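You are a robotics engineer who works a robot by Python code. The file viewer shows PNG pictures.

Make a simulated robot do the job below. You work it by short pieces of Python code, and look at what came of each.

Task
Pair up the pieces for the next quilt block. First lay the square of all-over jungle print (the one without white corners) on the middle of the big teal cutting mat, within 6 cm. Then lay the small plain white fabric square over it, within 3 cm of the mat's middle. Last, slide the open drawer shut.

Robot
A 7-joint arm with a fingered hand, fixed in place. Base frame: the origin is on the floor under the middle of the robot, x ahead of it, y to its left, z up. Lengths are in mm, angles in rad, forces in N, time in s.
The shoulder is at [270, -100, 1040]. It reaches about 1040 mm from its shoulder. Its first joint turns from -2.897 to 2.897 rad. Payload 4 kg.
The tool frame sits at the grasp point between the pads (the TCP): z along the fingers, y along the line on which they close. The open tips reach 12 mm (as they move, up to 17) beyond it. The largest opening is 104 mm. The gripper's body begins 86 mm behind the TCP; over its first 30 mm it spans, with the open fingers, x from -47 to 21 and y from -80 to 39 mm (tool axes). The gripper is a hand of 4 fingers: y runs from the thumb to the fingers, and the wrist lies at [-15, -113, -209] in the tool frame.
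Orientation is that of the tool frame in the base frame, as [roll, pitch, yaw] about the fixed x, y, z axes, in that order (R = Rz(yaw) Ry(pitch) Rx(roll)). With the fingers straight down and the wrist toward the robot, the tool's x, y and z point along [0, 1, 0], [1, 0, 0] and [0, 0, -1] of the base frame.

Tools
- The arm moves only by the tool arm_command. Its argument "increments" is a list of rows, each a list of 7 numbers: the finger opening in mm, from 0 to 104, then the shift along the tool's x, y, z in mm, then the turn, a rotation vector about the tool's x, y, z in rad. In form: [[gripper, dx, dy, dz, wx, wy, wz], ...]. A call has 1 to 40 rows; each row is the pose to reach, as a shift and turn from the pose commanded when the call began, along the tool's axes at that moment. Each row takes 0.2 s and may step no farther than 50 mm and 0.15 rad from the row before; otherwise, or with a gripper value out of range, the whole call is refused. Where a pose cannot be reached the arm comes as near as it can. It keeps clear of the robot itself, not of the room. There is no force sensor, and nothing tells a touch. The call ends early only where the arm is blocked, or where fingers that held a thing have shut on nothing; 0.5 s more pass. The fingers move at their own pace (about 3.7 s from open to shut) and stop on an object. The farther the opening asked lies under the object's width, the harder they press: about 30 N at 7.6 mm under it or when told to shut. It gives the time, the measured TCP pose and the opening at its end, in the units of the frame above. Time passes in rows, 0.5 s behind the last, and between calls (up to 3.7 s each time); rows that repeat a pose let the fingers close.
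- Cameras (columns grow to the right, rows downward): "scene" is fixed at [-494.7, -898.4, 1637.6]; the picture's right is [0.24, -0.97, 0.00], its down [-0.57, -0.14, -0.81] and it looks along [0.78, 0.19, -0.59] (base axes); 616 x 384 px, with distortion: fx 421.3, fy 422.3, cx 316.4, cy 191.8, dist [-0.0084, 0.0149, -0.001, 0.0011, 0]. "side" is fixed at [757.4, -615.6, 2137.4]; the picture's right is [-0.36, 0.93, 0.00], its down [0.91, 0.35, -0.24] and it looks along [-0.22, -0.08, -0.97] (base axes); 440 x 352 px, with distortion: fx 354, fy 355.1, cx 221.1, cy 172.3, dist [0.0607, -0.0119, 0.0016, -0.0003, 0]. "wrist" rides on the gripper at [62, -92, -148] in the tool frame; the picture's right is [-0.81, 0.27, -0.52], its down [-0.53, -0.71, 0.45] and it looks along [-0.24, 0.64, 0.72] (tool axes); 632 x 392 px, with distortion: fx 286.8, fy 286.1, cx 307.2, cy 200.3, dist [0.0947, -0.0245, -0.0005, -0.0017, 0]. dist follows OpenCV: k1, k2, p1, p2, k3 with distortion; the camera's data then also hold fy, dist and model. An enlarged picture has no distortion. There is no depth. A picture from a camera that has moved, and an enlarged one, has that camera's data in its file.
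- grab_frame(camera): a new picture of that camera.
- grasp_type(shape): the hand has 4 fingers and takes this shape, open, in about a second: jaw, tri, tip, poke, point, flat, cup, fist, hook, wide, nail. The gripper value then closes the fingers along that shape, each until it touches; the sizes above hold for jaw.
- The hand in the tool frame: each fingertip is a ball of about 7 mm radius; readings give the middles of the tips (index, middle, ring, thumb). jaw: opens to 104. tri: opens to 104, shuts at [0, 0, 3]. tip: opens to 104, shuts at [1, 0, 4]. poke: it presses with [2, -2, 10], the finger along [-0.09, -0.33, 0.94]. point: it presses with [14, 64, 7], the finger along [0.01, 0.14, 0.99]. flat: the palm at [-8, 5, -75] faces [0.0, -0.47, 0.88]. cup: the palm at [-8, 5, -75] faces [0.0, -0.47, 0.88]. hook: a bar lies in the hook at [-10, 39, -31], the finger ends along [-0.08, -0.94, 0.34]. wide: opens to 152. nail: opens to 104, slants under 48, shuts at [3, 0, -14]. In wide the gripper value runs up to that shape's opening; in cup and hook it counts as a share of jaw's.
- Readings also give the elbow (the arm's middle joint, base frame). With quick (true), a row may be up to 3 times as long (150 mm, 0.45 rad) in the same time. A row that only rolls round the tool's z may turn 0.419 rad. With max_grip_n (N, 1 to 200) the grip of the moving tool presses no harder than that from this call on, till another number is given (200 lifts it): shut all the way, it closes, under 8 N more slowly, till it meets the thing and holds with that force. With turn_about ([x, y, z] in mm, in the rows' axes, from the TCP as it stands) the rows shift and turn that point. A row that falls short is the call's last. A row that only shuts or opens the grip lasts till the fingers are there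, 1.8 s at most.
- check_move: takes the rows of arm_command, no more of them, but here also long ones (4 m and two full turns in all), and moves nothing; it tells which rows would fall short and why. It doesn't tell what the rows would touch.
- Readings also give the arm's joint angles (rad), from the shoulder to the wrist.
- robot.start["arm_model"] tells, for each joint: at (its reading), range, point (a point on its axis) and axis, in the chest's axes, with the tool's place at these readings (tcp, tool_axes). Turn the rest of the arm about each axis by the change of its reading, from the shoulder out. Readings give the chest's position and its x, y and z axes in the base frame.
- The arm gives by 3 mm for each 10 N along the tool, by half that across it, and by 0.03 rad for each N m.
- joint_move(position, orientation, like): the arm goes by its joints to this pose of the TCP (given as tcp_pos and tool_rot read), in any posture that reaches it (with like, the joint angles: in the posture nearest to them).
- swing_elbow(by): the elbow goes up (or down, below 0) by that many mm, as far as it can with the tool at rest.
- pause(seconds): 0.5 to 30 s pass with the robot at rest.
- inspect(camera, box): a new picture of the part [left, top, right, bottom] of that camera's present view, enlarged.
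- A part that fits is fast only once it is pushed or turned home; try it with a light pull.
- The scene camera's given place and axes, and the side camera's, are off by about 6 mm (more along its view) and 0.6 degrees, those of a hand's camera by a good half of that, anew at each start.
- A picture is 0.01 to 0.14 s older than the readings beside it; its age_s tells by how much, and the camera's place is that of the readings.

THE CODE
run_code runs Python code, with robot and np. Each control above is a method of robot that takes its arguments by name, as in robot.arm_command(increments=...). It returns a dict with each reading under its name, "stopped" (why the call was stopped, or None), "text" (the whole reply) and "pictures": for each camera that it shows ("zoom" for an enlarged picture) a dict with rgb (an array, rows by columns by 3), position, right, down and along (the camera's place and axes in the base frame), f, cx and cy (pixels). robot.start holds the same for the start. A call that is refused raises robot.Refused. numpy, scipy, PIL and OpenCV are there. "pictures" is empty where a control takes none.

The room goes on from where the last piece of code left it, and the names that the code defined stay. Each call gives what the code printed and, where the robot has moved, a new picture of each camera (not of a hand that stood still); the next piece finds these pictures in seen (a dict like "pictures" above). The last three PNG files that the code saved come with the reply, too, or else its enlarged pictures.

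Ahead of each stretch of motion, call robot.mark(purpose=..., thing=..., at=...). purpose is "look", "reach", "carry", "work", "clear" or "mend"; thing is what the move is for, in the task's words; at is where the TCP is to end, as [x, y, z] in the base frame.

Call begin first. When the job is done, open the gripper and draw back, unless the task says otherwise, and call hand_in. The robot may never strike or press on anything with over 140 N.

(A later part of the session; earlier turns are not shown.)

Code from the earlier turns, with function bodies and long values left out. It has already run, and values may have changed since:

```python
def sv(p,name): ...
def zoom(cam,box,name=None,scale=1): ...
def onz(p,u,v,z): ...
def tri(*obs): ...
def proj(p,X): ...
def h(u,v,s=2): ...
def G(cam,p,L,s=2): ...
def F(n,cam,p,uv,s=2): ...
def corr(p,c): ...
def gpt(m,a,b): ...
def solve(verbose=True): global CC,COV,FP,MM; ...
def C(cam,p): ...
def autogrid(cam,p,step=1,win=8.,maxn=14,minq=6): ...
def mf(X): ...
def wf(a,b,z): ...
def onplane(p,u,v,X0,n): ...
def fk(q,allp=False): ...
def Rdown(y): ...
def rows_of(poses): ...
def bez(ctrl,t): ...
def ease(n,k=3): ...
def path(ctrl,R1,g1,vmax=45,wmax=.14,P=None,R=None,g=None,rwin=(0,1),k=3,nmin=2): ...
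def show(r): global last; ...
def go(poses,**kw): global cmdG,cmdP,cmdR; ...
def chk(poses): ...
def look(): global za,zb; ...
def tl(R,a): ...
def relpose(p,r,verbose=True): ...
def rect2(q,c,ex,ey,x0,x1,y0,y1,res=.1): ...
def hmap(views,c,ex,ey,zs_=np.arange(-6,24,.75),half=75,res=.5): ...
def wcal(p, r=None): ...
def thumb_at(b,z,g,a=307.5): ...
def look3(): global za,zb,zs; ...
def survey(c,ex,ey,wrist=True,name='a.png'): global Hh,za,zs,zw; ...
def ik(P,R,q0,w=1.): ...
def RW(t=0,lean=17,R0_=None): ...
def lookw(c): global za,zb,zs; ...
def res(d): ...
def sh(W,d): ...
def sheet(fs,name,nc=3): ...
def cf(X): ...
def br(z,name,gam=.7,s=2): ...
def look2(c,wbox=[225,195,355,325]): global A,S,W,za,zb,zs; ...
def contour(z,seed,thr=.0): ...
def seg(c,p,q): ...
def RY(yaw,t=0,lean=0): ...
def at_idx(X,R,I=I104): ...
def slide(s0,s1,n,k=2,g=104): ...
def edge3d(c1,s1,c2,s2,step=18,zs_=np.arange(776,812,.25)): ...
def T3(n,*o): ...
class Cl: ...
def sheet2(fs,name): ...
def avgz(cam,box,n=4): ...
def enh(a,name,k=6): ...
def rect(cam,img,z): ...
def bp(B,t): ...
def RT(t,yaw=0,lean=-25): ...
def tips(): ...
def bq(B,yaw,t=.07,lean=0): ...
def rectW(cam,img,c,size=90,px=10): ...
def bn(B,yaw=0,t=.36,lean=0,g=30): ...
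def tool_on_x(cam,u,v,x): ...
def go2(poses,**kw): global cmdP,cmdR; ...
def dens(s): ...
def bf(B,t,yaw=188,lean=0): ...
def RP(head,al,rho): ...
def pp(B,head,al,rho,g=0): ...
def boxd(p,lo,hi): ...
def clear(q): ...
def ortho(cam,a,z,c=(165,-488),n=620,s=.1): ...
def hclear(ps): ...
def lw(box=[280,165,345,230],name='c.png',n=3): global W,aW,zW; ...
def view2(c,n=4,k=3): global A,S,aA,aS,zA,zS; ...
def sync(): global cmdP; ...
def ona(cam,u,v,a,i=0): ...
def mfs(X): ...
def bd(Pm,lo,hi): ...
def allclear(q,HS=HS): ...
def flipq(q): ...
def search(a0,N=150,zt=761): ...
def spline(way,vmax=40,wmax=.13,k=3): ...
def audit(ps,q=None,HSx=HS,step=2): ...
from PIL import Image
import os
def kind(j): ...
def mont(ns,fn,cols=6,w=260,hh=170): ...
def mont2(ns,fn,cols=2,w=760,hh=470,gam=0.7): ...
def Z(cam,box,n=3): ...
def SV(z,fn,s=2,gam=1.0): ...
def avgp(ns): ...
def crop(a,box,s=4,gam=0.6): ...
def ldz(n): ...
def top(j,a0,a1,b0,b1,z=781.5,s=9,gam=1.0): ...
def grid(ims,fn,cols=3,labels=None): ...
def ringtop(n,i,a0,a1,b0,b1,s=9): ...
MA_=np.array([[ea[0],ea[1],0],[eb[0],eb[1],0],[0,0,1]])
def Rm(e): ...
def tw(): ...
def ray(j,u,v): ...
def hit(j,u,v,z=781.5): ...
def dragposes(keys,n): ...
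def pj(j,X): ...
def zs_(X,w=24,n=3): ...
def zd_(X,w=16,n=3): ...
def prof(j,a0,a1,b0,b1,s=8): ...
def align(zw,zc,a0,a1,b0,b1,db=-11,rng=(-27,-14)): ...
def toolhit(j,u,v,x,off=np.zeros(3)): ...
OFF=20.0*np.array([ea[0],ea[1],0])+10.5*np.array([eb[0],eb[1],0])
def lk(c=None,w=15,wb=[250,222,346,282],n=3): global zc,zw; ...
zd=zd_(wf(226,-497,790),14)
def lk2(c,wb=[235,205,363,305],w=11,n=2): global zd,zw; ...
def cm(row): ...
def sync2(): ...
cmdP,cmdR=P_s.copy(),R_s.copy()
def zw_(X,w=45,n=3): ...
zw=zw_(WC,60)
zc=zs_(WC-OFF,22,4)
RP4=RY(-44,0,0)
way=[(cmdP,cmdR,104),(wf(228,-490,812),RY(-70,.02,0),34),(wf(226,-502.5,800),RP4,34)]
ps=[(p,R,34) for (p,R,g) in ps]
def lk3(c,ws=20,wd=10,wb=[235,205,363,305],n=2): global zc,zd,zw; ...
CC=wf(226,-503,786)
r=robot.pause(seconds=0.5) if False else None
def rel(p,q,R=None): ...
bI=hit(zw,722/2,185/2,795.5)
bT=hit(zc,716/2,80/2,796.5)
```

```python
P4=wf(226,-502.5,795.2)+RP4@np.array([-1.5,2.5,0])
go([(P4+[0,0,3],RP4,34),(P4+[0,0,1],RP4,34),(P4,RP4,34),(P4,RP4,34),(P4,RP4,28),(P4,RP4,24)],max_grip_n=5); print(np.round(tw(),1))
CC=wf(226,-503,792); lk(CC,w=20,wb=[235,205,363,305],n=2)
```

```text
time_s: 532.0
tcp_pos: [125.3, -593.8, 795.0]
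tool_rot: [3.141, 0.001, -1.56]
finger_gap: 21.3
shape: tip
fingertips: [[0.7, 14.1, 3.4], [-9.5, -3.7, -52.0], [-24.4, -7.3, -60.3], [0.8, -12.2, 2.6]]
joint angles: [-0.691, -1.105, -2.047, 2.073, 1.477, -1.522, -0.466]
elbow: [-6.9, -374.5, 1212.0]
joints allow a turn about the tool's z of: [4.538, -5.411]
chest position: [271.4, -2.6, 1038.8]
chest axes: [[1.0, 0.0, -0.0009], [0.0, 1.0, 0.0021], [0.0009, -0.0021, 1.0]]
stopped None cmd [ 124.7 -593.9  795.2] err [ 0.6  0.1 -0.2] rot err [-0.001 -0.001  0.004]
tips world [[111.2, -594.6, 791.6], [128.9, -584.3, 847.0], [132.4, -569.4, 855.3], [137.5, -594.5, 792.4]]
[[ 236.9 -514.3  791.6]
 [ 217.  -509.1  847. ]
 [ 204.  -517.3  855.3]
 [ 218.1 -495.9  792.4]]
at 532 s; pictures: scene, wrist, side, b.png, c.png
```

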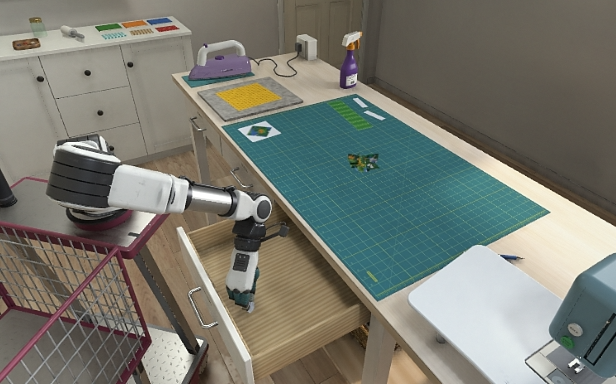

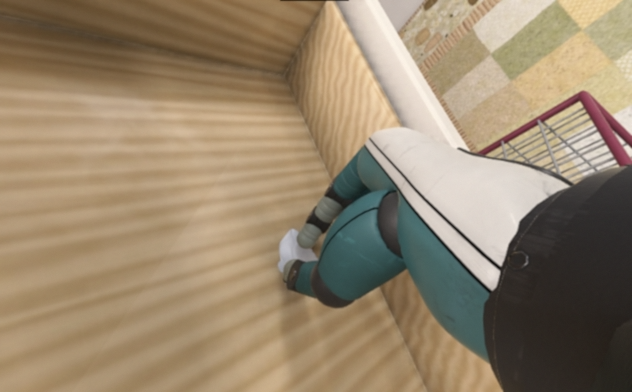

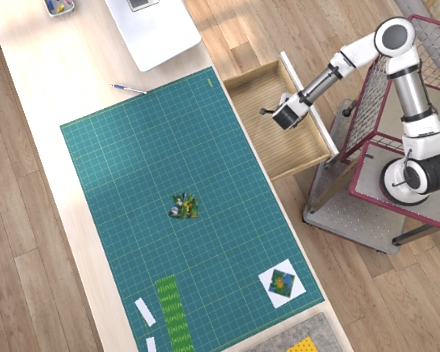

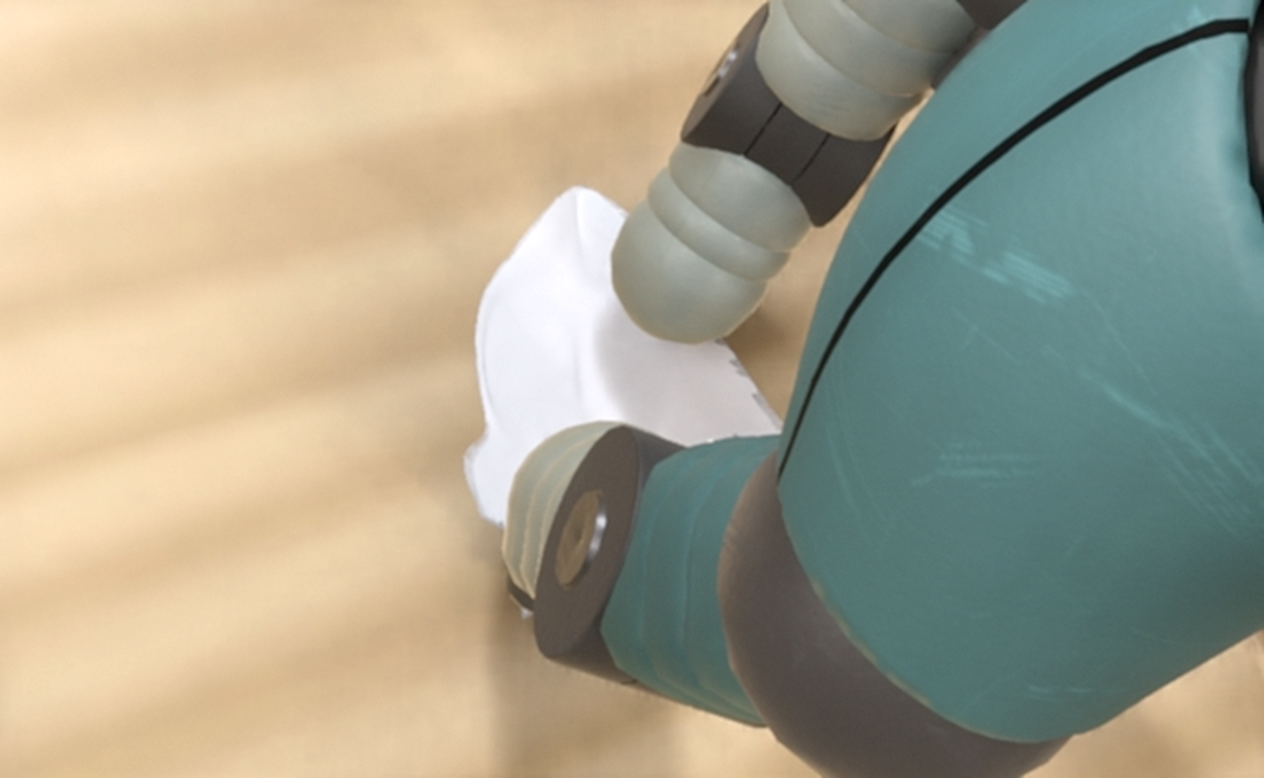

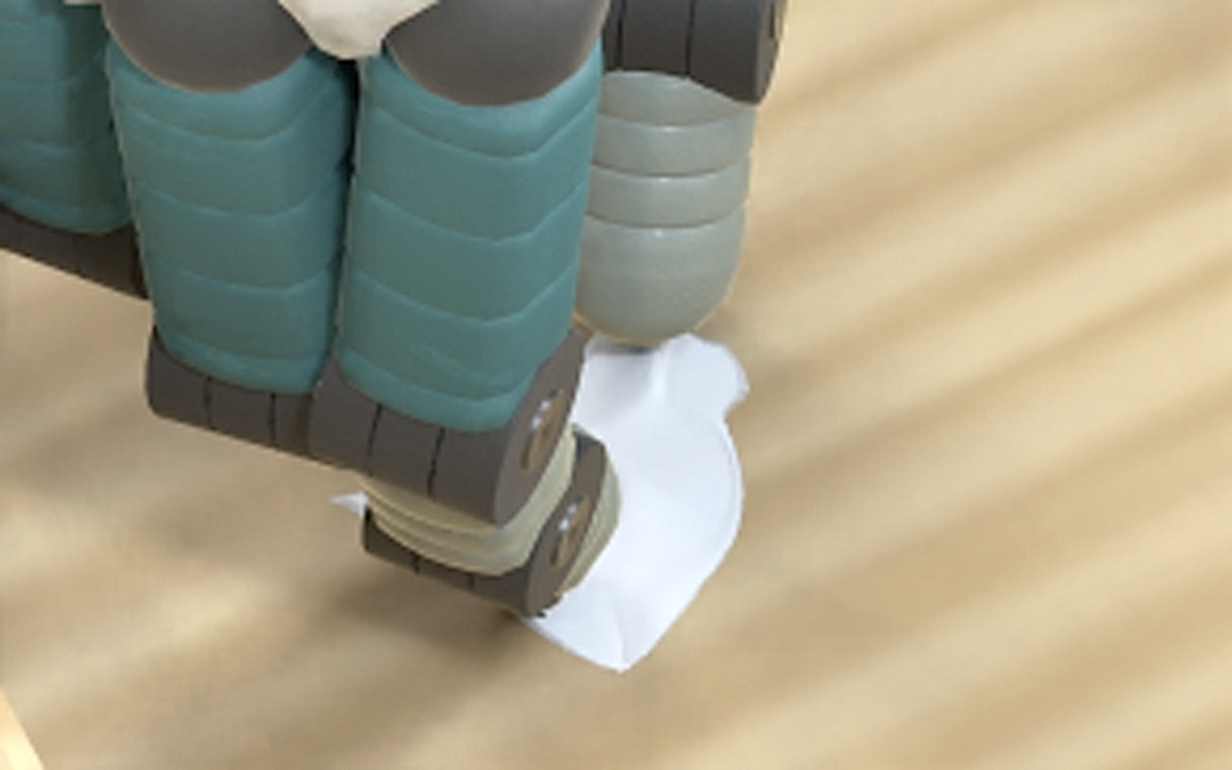

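```python
robot.mark(purpose='carry',thing='small plain white fabric square',at=[float(x) for x in P4+[0,0,8]])
go([(P4+[0,0,z_],RP4,24) for z_ in (1,2.5,4.5,6.5,8)],max_grip_n=5); print(np.round(tw(),1))
lk(CC,w=20,wb=[235,205,363,305],n=2)
```

```text
time_s: 533.5
tcp_pos: [125.0, -594.8, 801.2]
tool_rot: [3.141, 0.001, -1.56]
finger_gap: 25.6
shape: tip
fingertips: [[-0.5, 19.1, 3.7], [-8.2, -4.7, -48.0], [-25.6, -7.0, -54.8], [0.3, -19.5, 3.2]]
joint angles: [-0.686, -1.091, -2.035, 2.075, 1.489, -1.525, -0.475]
elbow: [-3.7, -371.8, 1220.5]
joints allow a turn about the tool's z of: [4.538, -5.411]
chest position: [271.4, -2.6, 1038.8]
chest axes: [[1.0, 0.0, -0.0009], [0.0, 1.0, 0.0021], [0.0009, -0.0021, 1.0]]
stopped None cmd [ 124.7 -593.9  803.2] err [ 0.3 -0.9 -2. ] rot err [-0.001 -0.001  0.004]
tips world [[105.9, -594.5, 797.5], [129.6, -586.6, 849.2], [131.8, -569.2, 856.0], [144.5, -594.9, 798.0]]
[[ 240.5 -518.2  797.5]
 [ 218.1 -507.   849.2]
 [ 204.3 -517.9  856. ]
 [ 213.4 -490.7  798. ]]
at 534 s; pictures: scene, wrist, side, b.png, c.png
```

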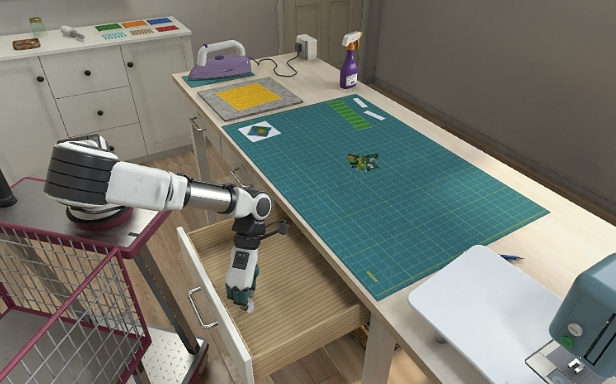

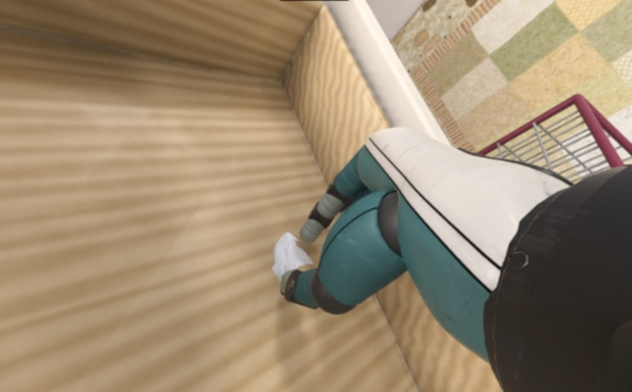

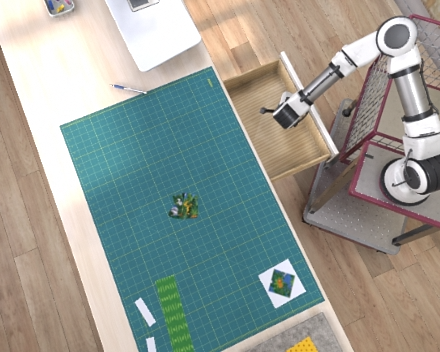

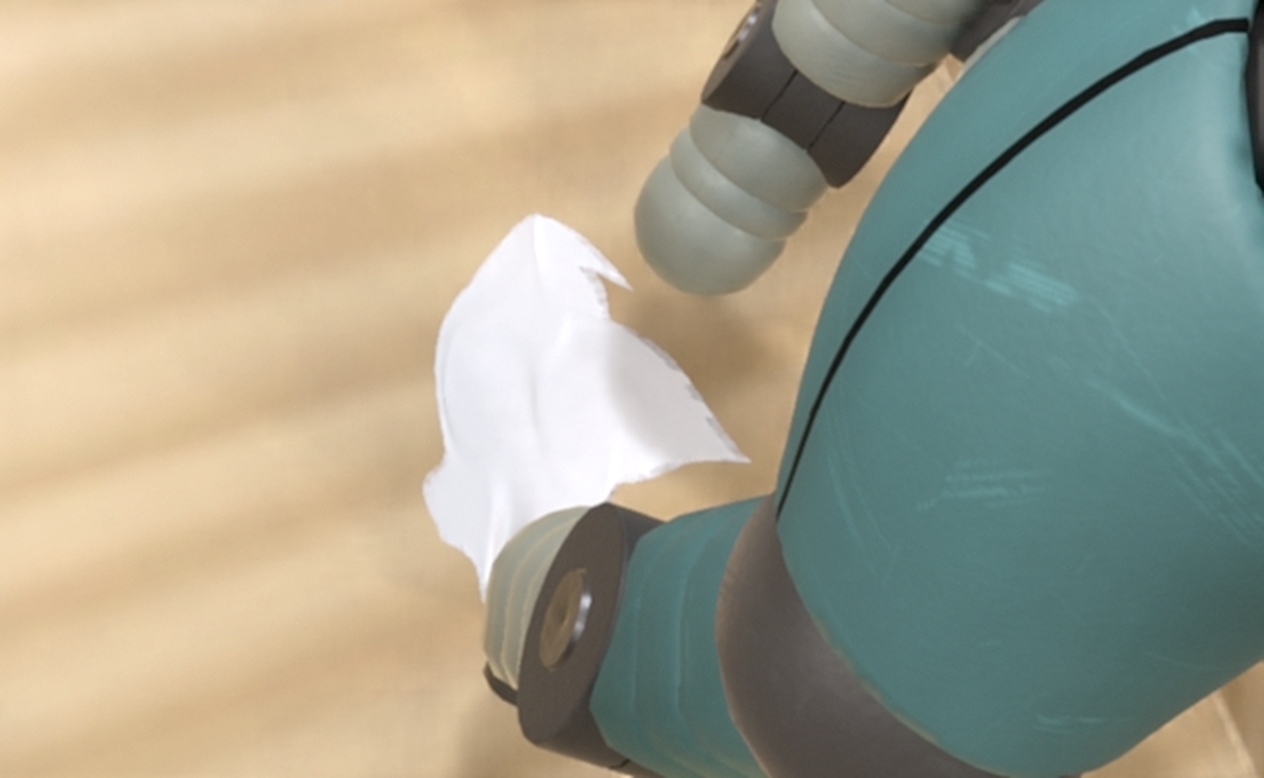

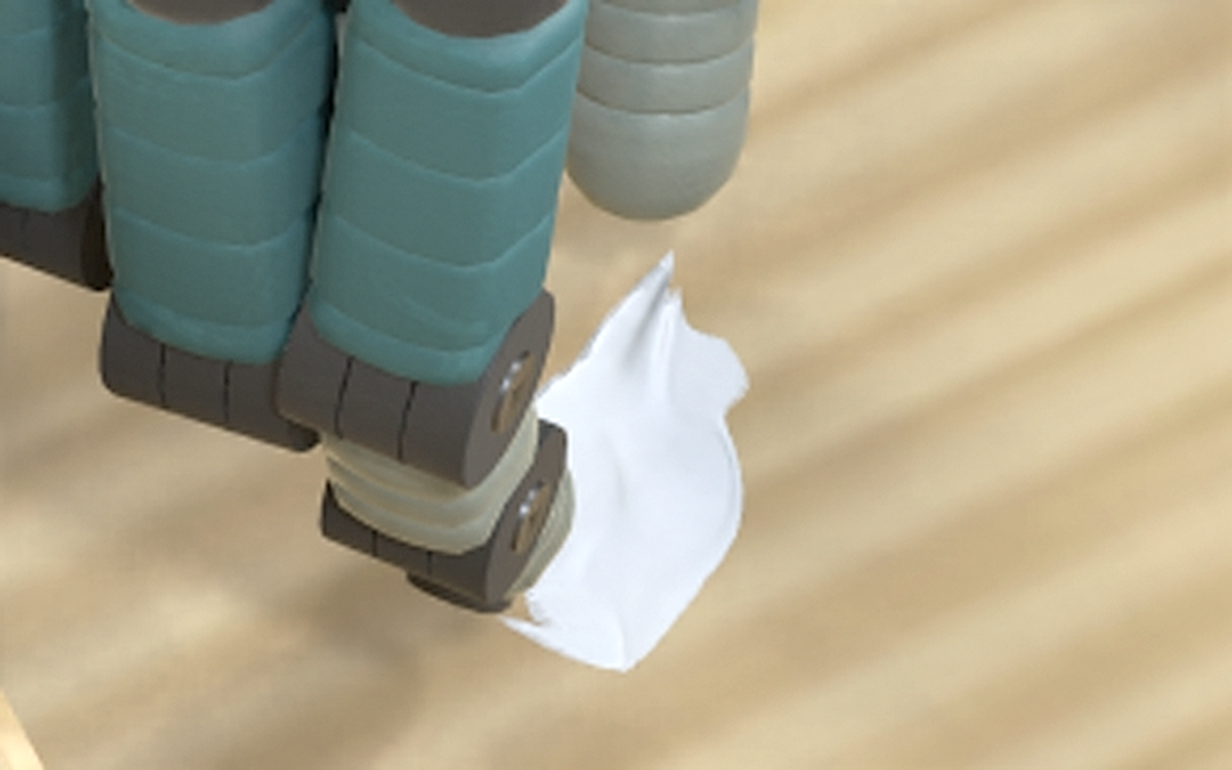

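```python
robot.mark(purpose='mend',thing='small plain white fabric square',at=[float(x) for x in bq(wf(229,-503,795),-65,.07,0)[0]])
way=[(cmdP,cmdR,24),(wf(217,-485,811),RY(-54,.03,0),104),bq(wf(229,-503,801),-65,.07,0),bq(wf(229,-503,796),-65,.07,0)]
ps=spline(way,vmax=6); ps=[(p,R,104) for k_,(p,R,g) in enumerate(ps)]
r=chk(ps)
if 'every row' in r['text']:
    go(ps,max_grip_n=12); print(np.round(tw(),1))
```

```text
16 every row is in reach
fingertips at the last pose, as now bent (base frame): [[161.0, -610.0, 797.0], [182.0, -610.0, 849.0], [190.0, -594.0, 858.0], [198.0, -624.0, 801.0]]
time_s: 537.0
tcp_pos: [178.3, -616.6, 802.1]
tool_rot: [-3.074, -0.006, -1.923]
finger_gap: 95.6
shape: tip
fingertips: [[0.4, 56.4, 3.7], [-8.2, -4.7, -48.0], [-25.6, -7.0, -54.8], [0.0, -58.6, 0.7]]
joint angles: [-0.813, -1.152, -2.009, 1.892, 1.731, -1.611, -0.223]
elbow: [25.8, -414.2, 1196.9]
joints allow a turn about the tool's z of: [4.014, -5.76]
chest position: [271.4, -2.8, 1038.7]
chest axes: [[1.0, 0.0, -0.001], [0.0, 1.0, 0.0023], [0.001, -0.0023, 1.0]]
stopped None cmd [ 178.5 -616.6  802.5] err [-0.2 -0.  -0.4] rot err [-0.002  0.006 -0.   ]
tips world [[125.6, -597.7, 794.6], [182.6, -609.1, 850.3], [190.3, -593.4, 857.1], [233.2, -636.8, 805.4]]
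[[ 228.8 -502.   794.6]
 [ 196.4 -453.7  850.3]
 [ 179.9 -459.4  857.1]
 [ 180.  -398.4  805.4]]
at 537 s; pictures: scene, wrist, side
```

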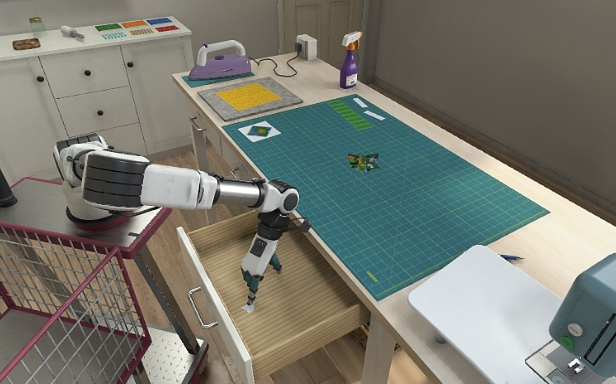

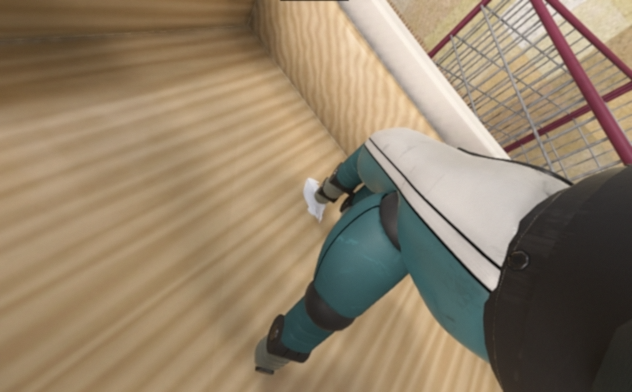

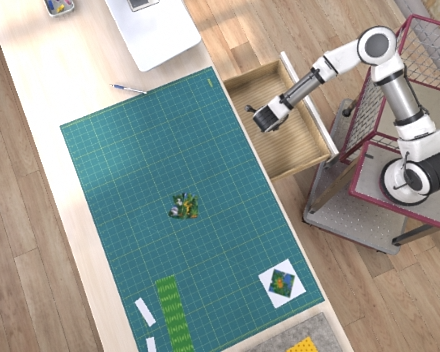

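```python
zw=Z('wrist',[200,70,420,240],2)
top(zw,195,315,-590,-475,s=8).save('a.png'); SV(zw,'b.png',2)
zc=zs_(wf(229,-503,797)-OFF,24,3);SV(zc,'c.png',2,.8)
```

```text
at 542 s; pictures: a.png, b.png, c.png
```

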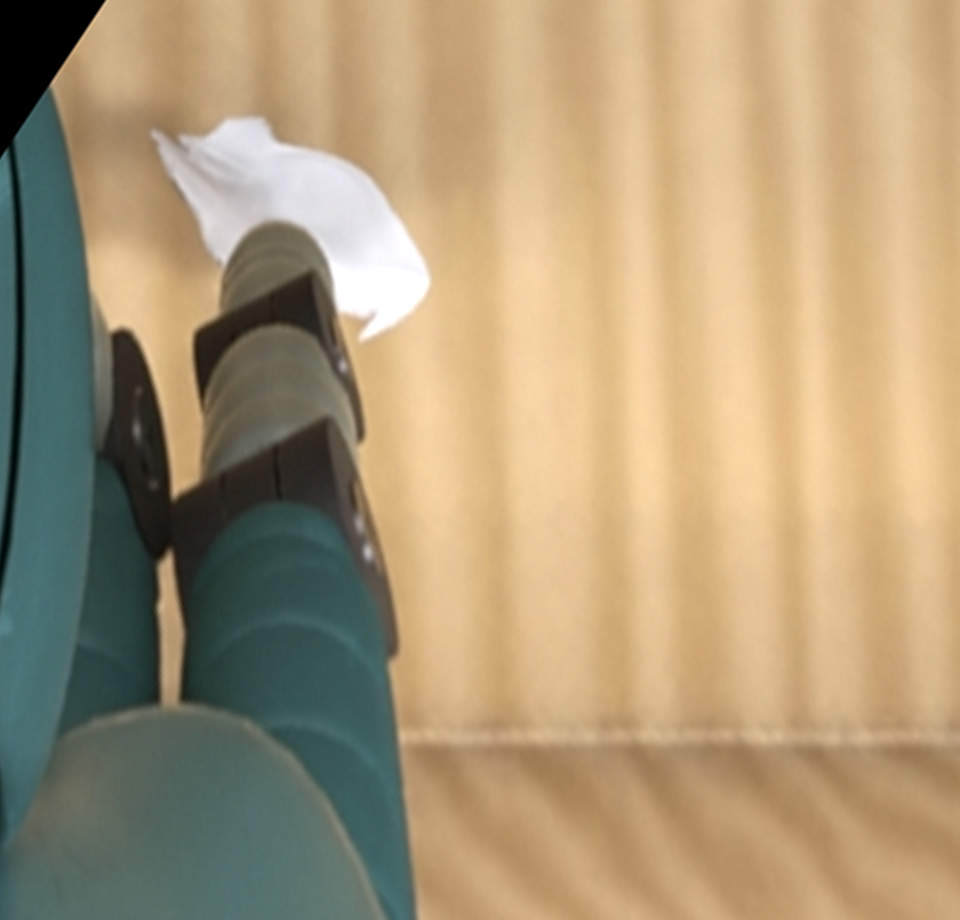

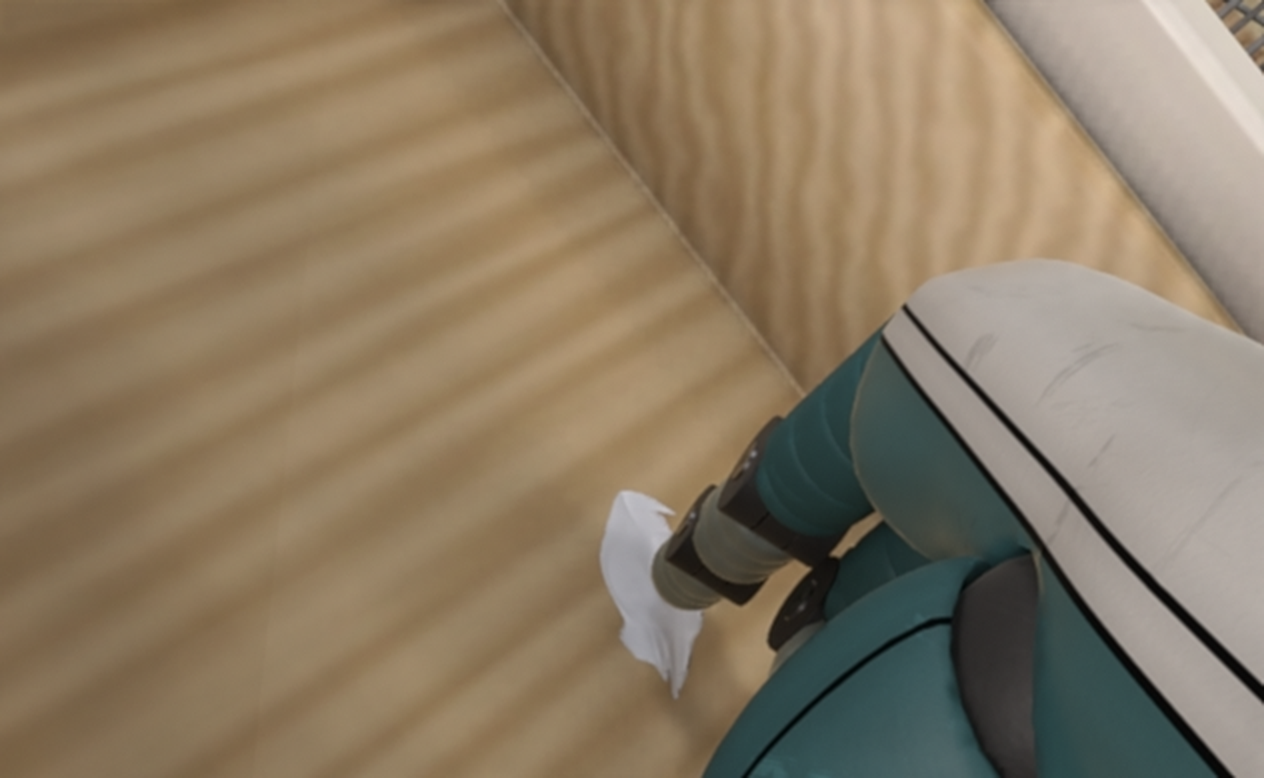

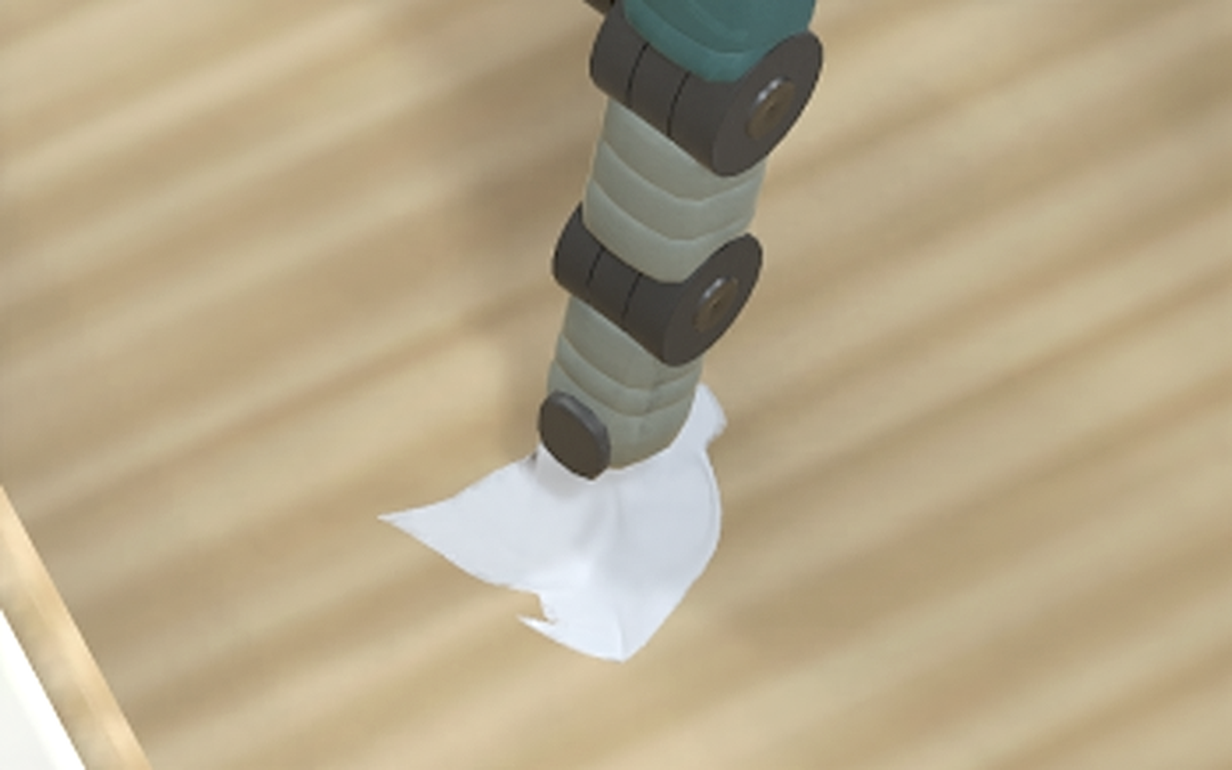

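```python
ps=[bq(wf(229,-503,791),-65,.07,0),bq(wf(229,-503,787.5),-65,.07,0),bq(wf(229,-503,787),-65,.07,0)]
ps+=dragposes([(229,-503,787,-65),(257,-526,787,-82),(285,-552.5,787,-90)],12)
audit(ps,step=5); r=chk(ps)
if 'every row' in r['text']:
    robot.mark(purpose='mend',thing='small plain white fabric square',at=[float(x) for x in ps[-1][0]])
    go(ps,max_grip_n=1); print(np.round(tw(),1))
    CC=wf(283,-546,795)
    lk(CC,w=22,wb=[280,150,370,220],n=2)
    top(zw,250,325,-585,-520,s=10).save('a.png')
```

```text
0 [ 204.6 -451.3  797.5] [-0.82 -1.17 -2.02  1.88  1.73 -1.61 -0.22] 0.0 {'table': 30, 'floor': 1}
5 [ 222.2 -456.8  793.5] [-0.82 -1.19 -2.03  1.81  1.77 -1.63 -0.18] 0.0 {'table': 35, 'floor': -3, 'fwall': 41}
10 [ 265.1 -479.9  793.5] [-0.78 -1.21 -2.05  1.67  1.85 -1.66 -0.13] 0.0 {'panel': 30, 'floor': -3, 'fwall': 16}
14 [ 284.7 -495.3  793.5] [-0.76 -1.22 -2.06  1.62  1.86 -1.66 -0.14] 0.0 {'panel': 14, 'floor': -3, 'fwall': 0}
15 every row is in reach
fingertips at the last pose, as now bent (base frame): [[51.0, -602.0, 786.0], [97.0, -637.0, 840.0], [111.0, -627.0, 849.0], [132.0, -684.0, 796.0]]
time_s: 548.0
tcp_pos: [91.8, -643.0, 794.5]
tool_rot: [-3.078, 0.0, -2.356]
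finger_gap: 96.7
shape: tip
fingertips: [[-0.5, 58.0, 2.1], [-8.2, -4.7, -48.0], [-25.6, -7.0, -54.8], [0.0, -58.6, 0.7]]
joint angles: [-0.754, -1.21, -2.058, 1.63, 1.861, -1.669, -0.14]
elbow: [0.6, -402.3, 1172.3]
joints allow a turn about the tool's z of: [3.84, -5.934]
chest position: [271.4, -2.6, 1038.8]
chest axes: [[1.0, 0.0, -0.0009], [0.0, 1.0, 0.0022], [0.0009, -0.0022, 1.0]]
stopped None cmd [  90.7 -641.8  793.5] err [ 1.1 -1.2  1. ] rot err [-0.006 -0.    -0.003]
tips world [[51.3, -601.8, 788.7], [98.8, -638.4, 842.7], [112.4, -627.4, 849.6], [133.2, -684.4, 797.5]]
[[ 284.4 -551.4  788.7]
 [ 276.5 -492.1  842.7]
 [ 259.1 -490.3  849.6]
 [ 284.5 -435.2  797.5]]
at 551 s; pictures: scene, wrist, side, b.png, c.png, a.png
```

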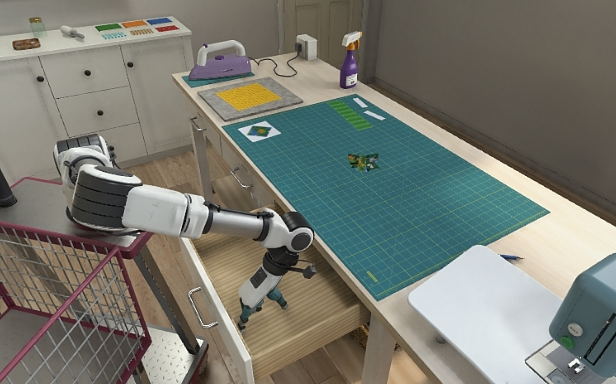

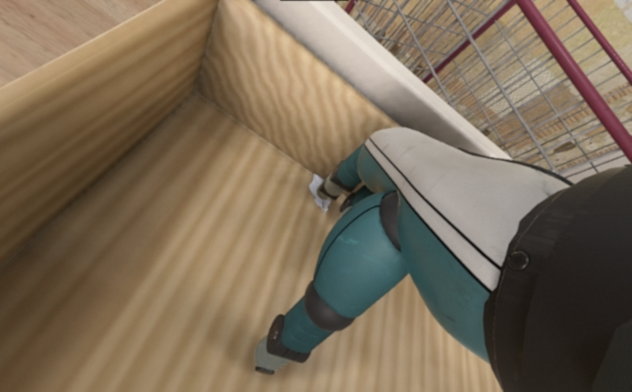

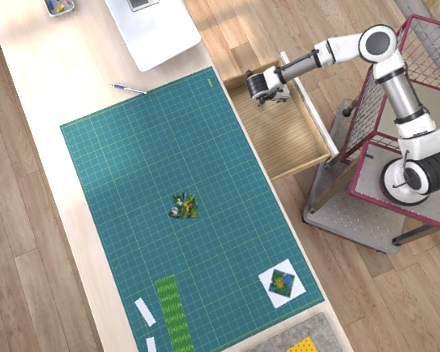

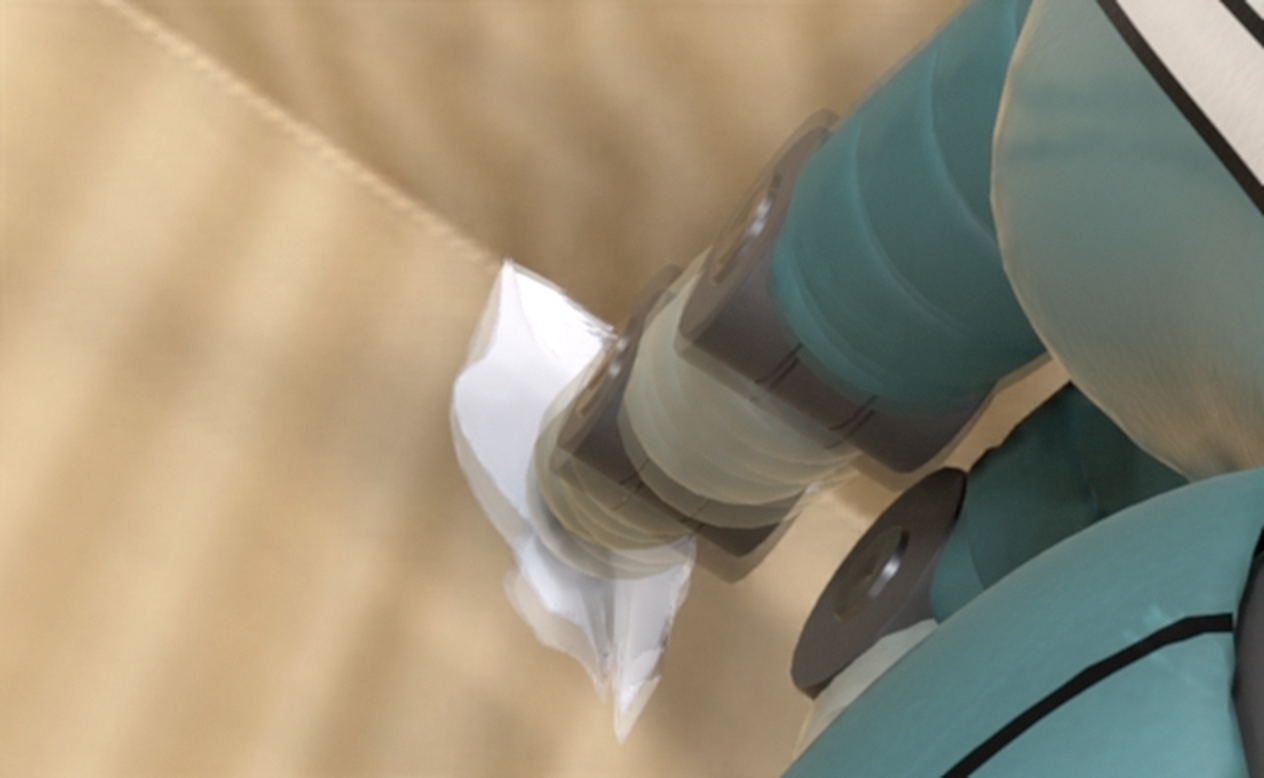

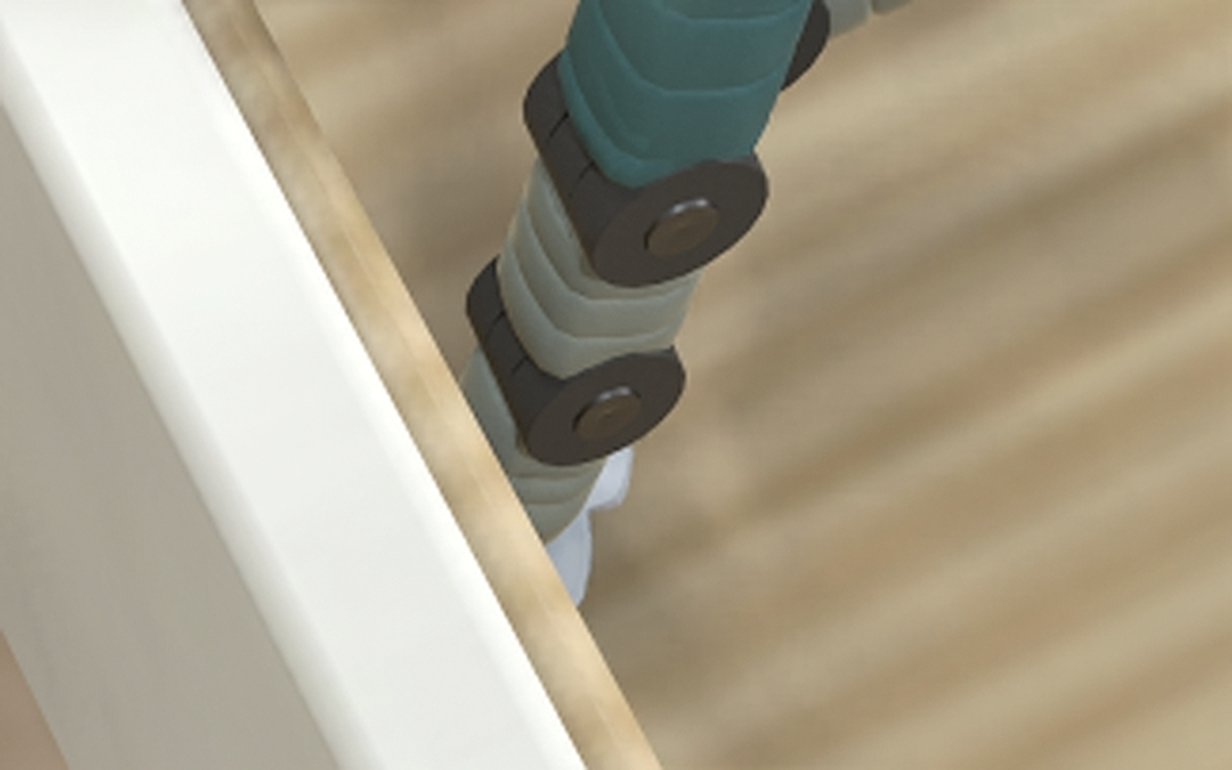

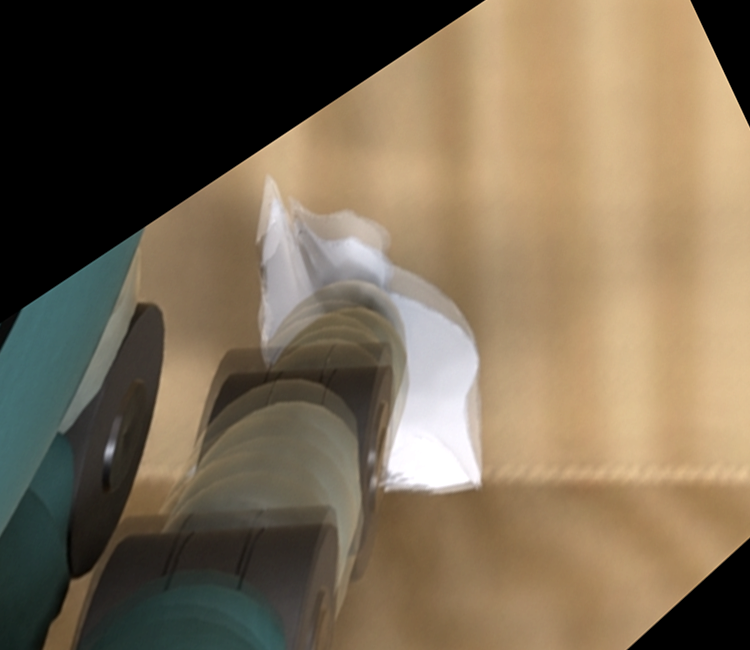

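```python
way=[(cmdP,cmdR,104),bq(wf(285,-552,796),-90,.08,0),bq(wf(281,-540,801),-90,.2,0),bq(wf(277,-524,797),-90,.3,0),bq(wf(277,-522,792),-90,.3,0)]
ps=spline(way,vmax=7)
audit(ps,step=4); r=chk(ps)
if 'every row' in r['text']:
    robot.mark(purpose='reach',thing='small plain white fabric square',at=[float(x) for x in ps[-1][0]])
    go(ps,max_grip_n=12); print(np.round(tw(),1))
    CC=wf(278,-532,797)
    lk(CC,w=20,wb=[285,140,385,210],n=2)
    top(zw,250,325,-585,-520,s=10).save('a.png')
```

```text
0 [ 284.7 -495.3  795.5] [-0.76 -1.21 -2.06  1.63  1.86 -1.67 -0.14] 0.0 {'panel': 14, 'floor': -1, 'fwall': 0}
4 [ 281.5 -486.5  813.9] [-0.7  -1.19 -1.99  1.67  1.88 -1.6  -0.14] 0.0 {'panel': 24, 'floor': 11, 'fwall': 10}
8 [ 276.6 -468.3  813.6] [-0.66 -1.2  -1.95  1.71  1.87 -1.52 -0.12] 0.0 {'panel': 41, 'floor': 4, 'fwall': 29}
9 [ 276.7 -467.8  811.4] [-0.66 -1.2  -1.95  1.7   1.87 -1.51 -0.12] 0.0 {'panel': 41, 'floor': 2, 'fwall': 29}
10 every row is in reach
fingertips at the last pose, as now bent (base frame): [[76.0, -616.0, 792.0], [114.0, -643.0, 857.0], [127.0, -632.0, 866.0], [156.0, -696.0, 828.0]]
time_s: 555.3
tcp_pos: [115.6, -657.4, 811.4]
tool_rot: [-2.842, 0.0, -2.361]
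finger_gap: 98.1
shape: tip
fingertips: [[-0.5, 58.0, 2.1], [-8.2, -4.7, -48.0], [-25.6, -7.0, -54.8], [0.0, -58.6, 0.7]]
joint angles: [-0.654, -1.199, -1.946, 1.71, 1.871, -1.513, -0.115]
elbow: [-26.3, -373.9, 1178.5]
joints allow a turn about the tool's z of: [4.014, -5.934]
chest position: [271.3, -2.7, 1038.8]
chest axes: [[1.0, 0.0, -0.0009], [0.0, 1.0, 0.0023], [0.0009, -0.0023, 1.0]]
stopped None cmd [ 115.7 -655.7  811.4] err [-0.1 -1.7  0. ] rot err [-0.     0.001  0.002]
tips world [[77.4, -618.1, 792.3], [114.6, -644.8, 858.6], [127.1, -632.6, 865.8], [155.1, -697.3, 828.0]]
[[ 277.4 -521.5  792.3]
 [ 269.8 -476.4  858.6]
 [ 252.4 -476.1  865.8]
 [ 278.1 -410.5  828. ]]
at 558 s; pictures: scene, wrist, side, b.png, c.png, a.png
```

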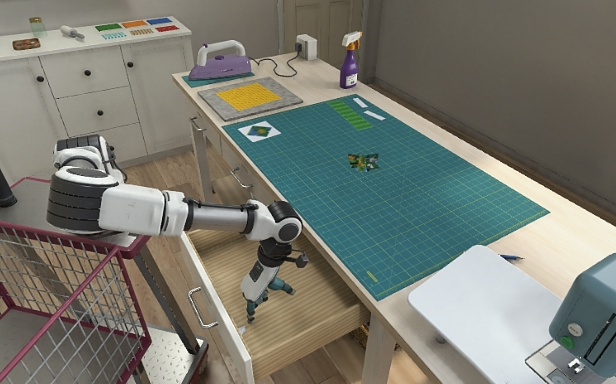

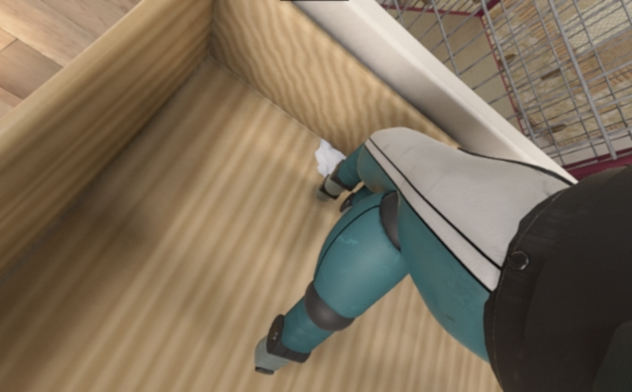

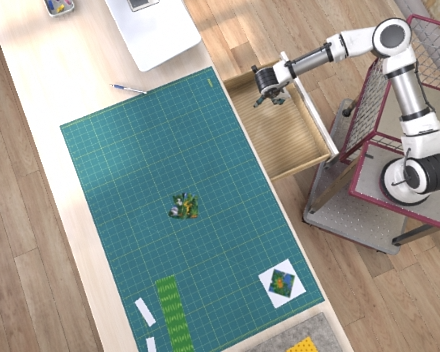

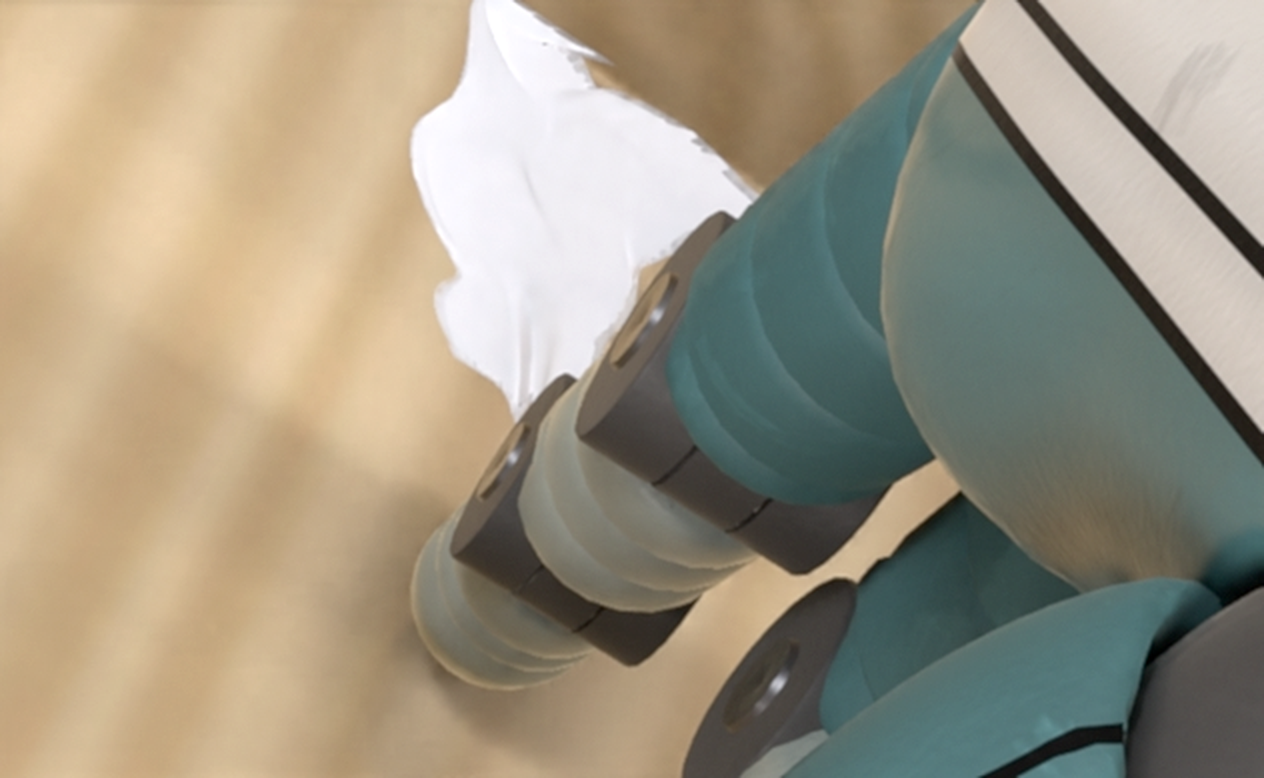

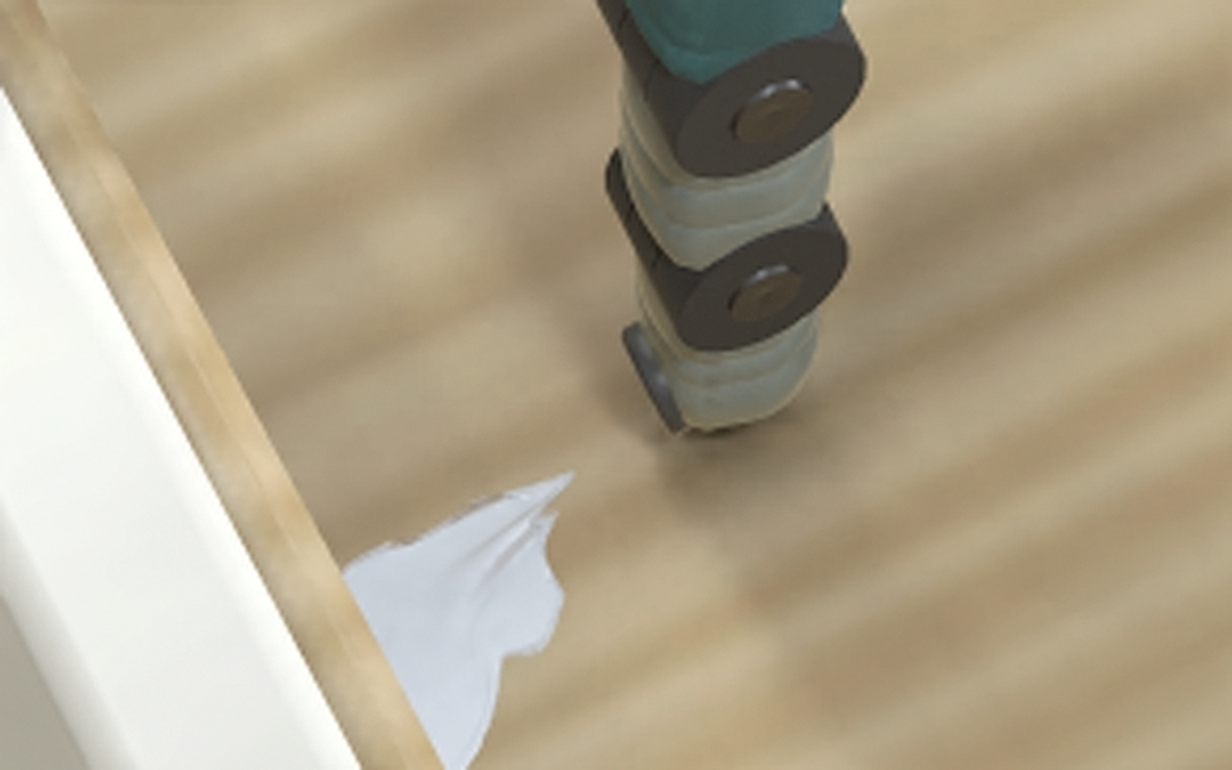

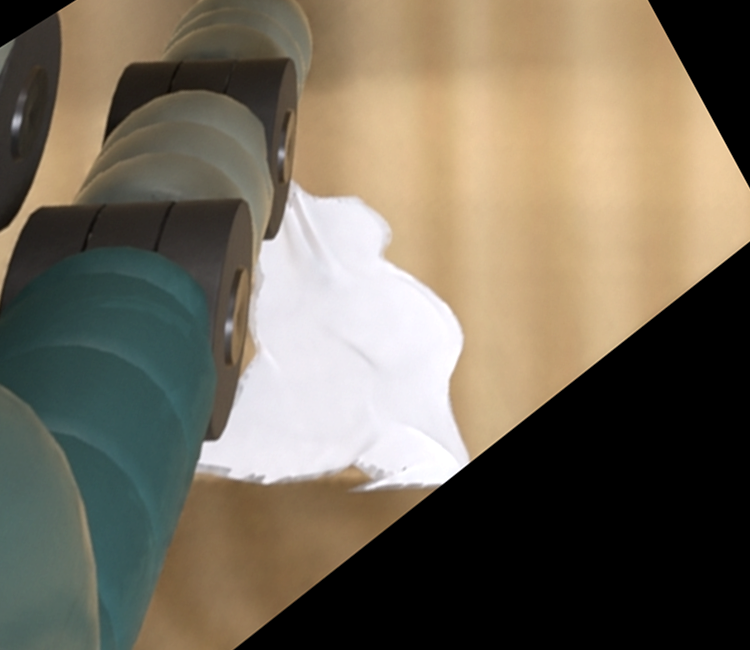

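```python
def hita(j,u,v,a,off=OFF):
    o,d=ray(j,u,v); o=mf(o+off); d=MA_@d; return o+d*(a-o[0])/d[0]
print('PIP',hita(zc,771/2,112/2,277.4+11.5),'DIP',hita(zc,765/2,293/2,277.4+9.5))
print('nail lower +x corner',hita(zc,676/2,432/2,277.4+4.5),'upper -x corner',hita(zc,626/2,330/2,277.4-4.5))
print('tip',hit(zc,574/2,471/2,784)+[20,10.5,0],'tip2',hit(zc,556/2,513/2,783.5)+[20,10.5,0],'heel',hit(zc,563/2,598/2,782.5)+[20,10.5,0])
print('wrist tip2',hit(zw,515/2,415/2,783.5),'heel',hit(zw,452/2,355/2,782.5),'ball',hit(zw,508/2,595/2,792.3))
```

```text
PIP [ 288.9   -522.17   831.677] DIP [ 286.9   -524.017  808.873]
nail lower +x corner [ 281.9   -531.075  790.852] upper -x corner [ 272.9   -531.113  793.224]
tip [ 276.2 -537.9  784. ] tip2 [ 278.7 -540.5  783.5] heel [ 285.4 -542.9  782.5]
wrist tip2 [ 279.9 -537.2  783.5] heel [ 285.9 -539.   782.5] ball [ 277.3 -520.   792.3]
at 558 s; pictures: none, as the robot has not moved
```

```python
ps=[bq(wf(277.5,-522.5,790),-90,.26,0),bq(wf(278,-524,788.3),-90,.22,0),bq(wf(278,-526,787.8),-90,.22,0),bq(wf(278,-529,787.8),-90,.22,0),bq(wf(278,-532,787.8),-90,.22,0),bq(wf(278,-535,787.8),-90,.22,0)]
robot.mark(purpose='work',thing='small plain white fabric square',at=[float(x) for x in ps[-1][0]])
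go(ps,max_grip_n=12); print(np.round(tw(),1))
lk(CC,w=20,wb=[285,145,375,215],n=2)
top(zw,250,325,-585,-520,s=10).save('a.png')
```

```text
time_s: 560.4
tcp_pos: [106.8, -648.4, 803.3]
tool_rot: [-2.924, -0.006, -2.361]
finger_gap: 90.7
shape: tip
fingertips: [[-0.5, 58.0, 2.1], [-8.2, -4.7, -48.0], [-25.6, -7.0, -54.8], [0.0, -58.6, 0.7]]
joint angles: [-0.684, -1.201, -1.986, 1.693, 1.864, -1.562, -0.117]
elbow: [-17.7, -380.6, 1175.9]
joints allow a turn about the tool's z of: [4.014, -5.934]
chest position: [271.3, -2.7, 1038.8]
chest axes: [[1.0, 0.0, -0.0009], [0.0, 1.0, 0.0022], [0.0009, -0.0022, 1.0]]
stopped None cmd [ 106.8 -648.2  802.8] err [-0.  -0.2  0.5] rot err [-0.002  0.006  0.   ]
tips world [[67.6, -608.2, 788.7], [108.8, -638.3, 851.1], [121.7, -626.6, 858.2], [147.2, -689.1, 815.3]]
[[ 277.4 -535.5  788.7]
 [ 269.4 -485.   851.1]
 [ 251.9 -484.2  858.2]
 [ 277.9 -421.9  815.3]]
at 563 s; pictures: scene, wrist, side, b.png, c.png, a.png
```

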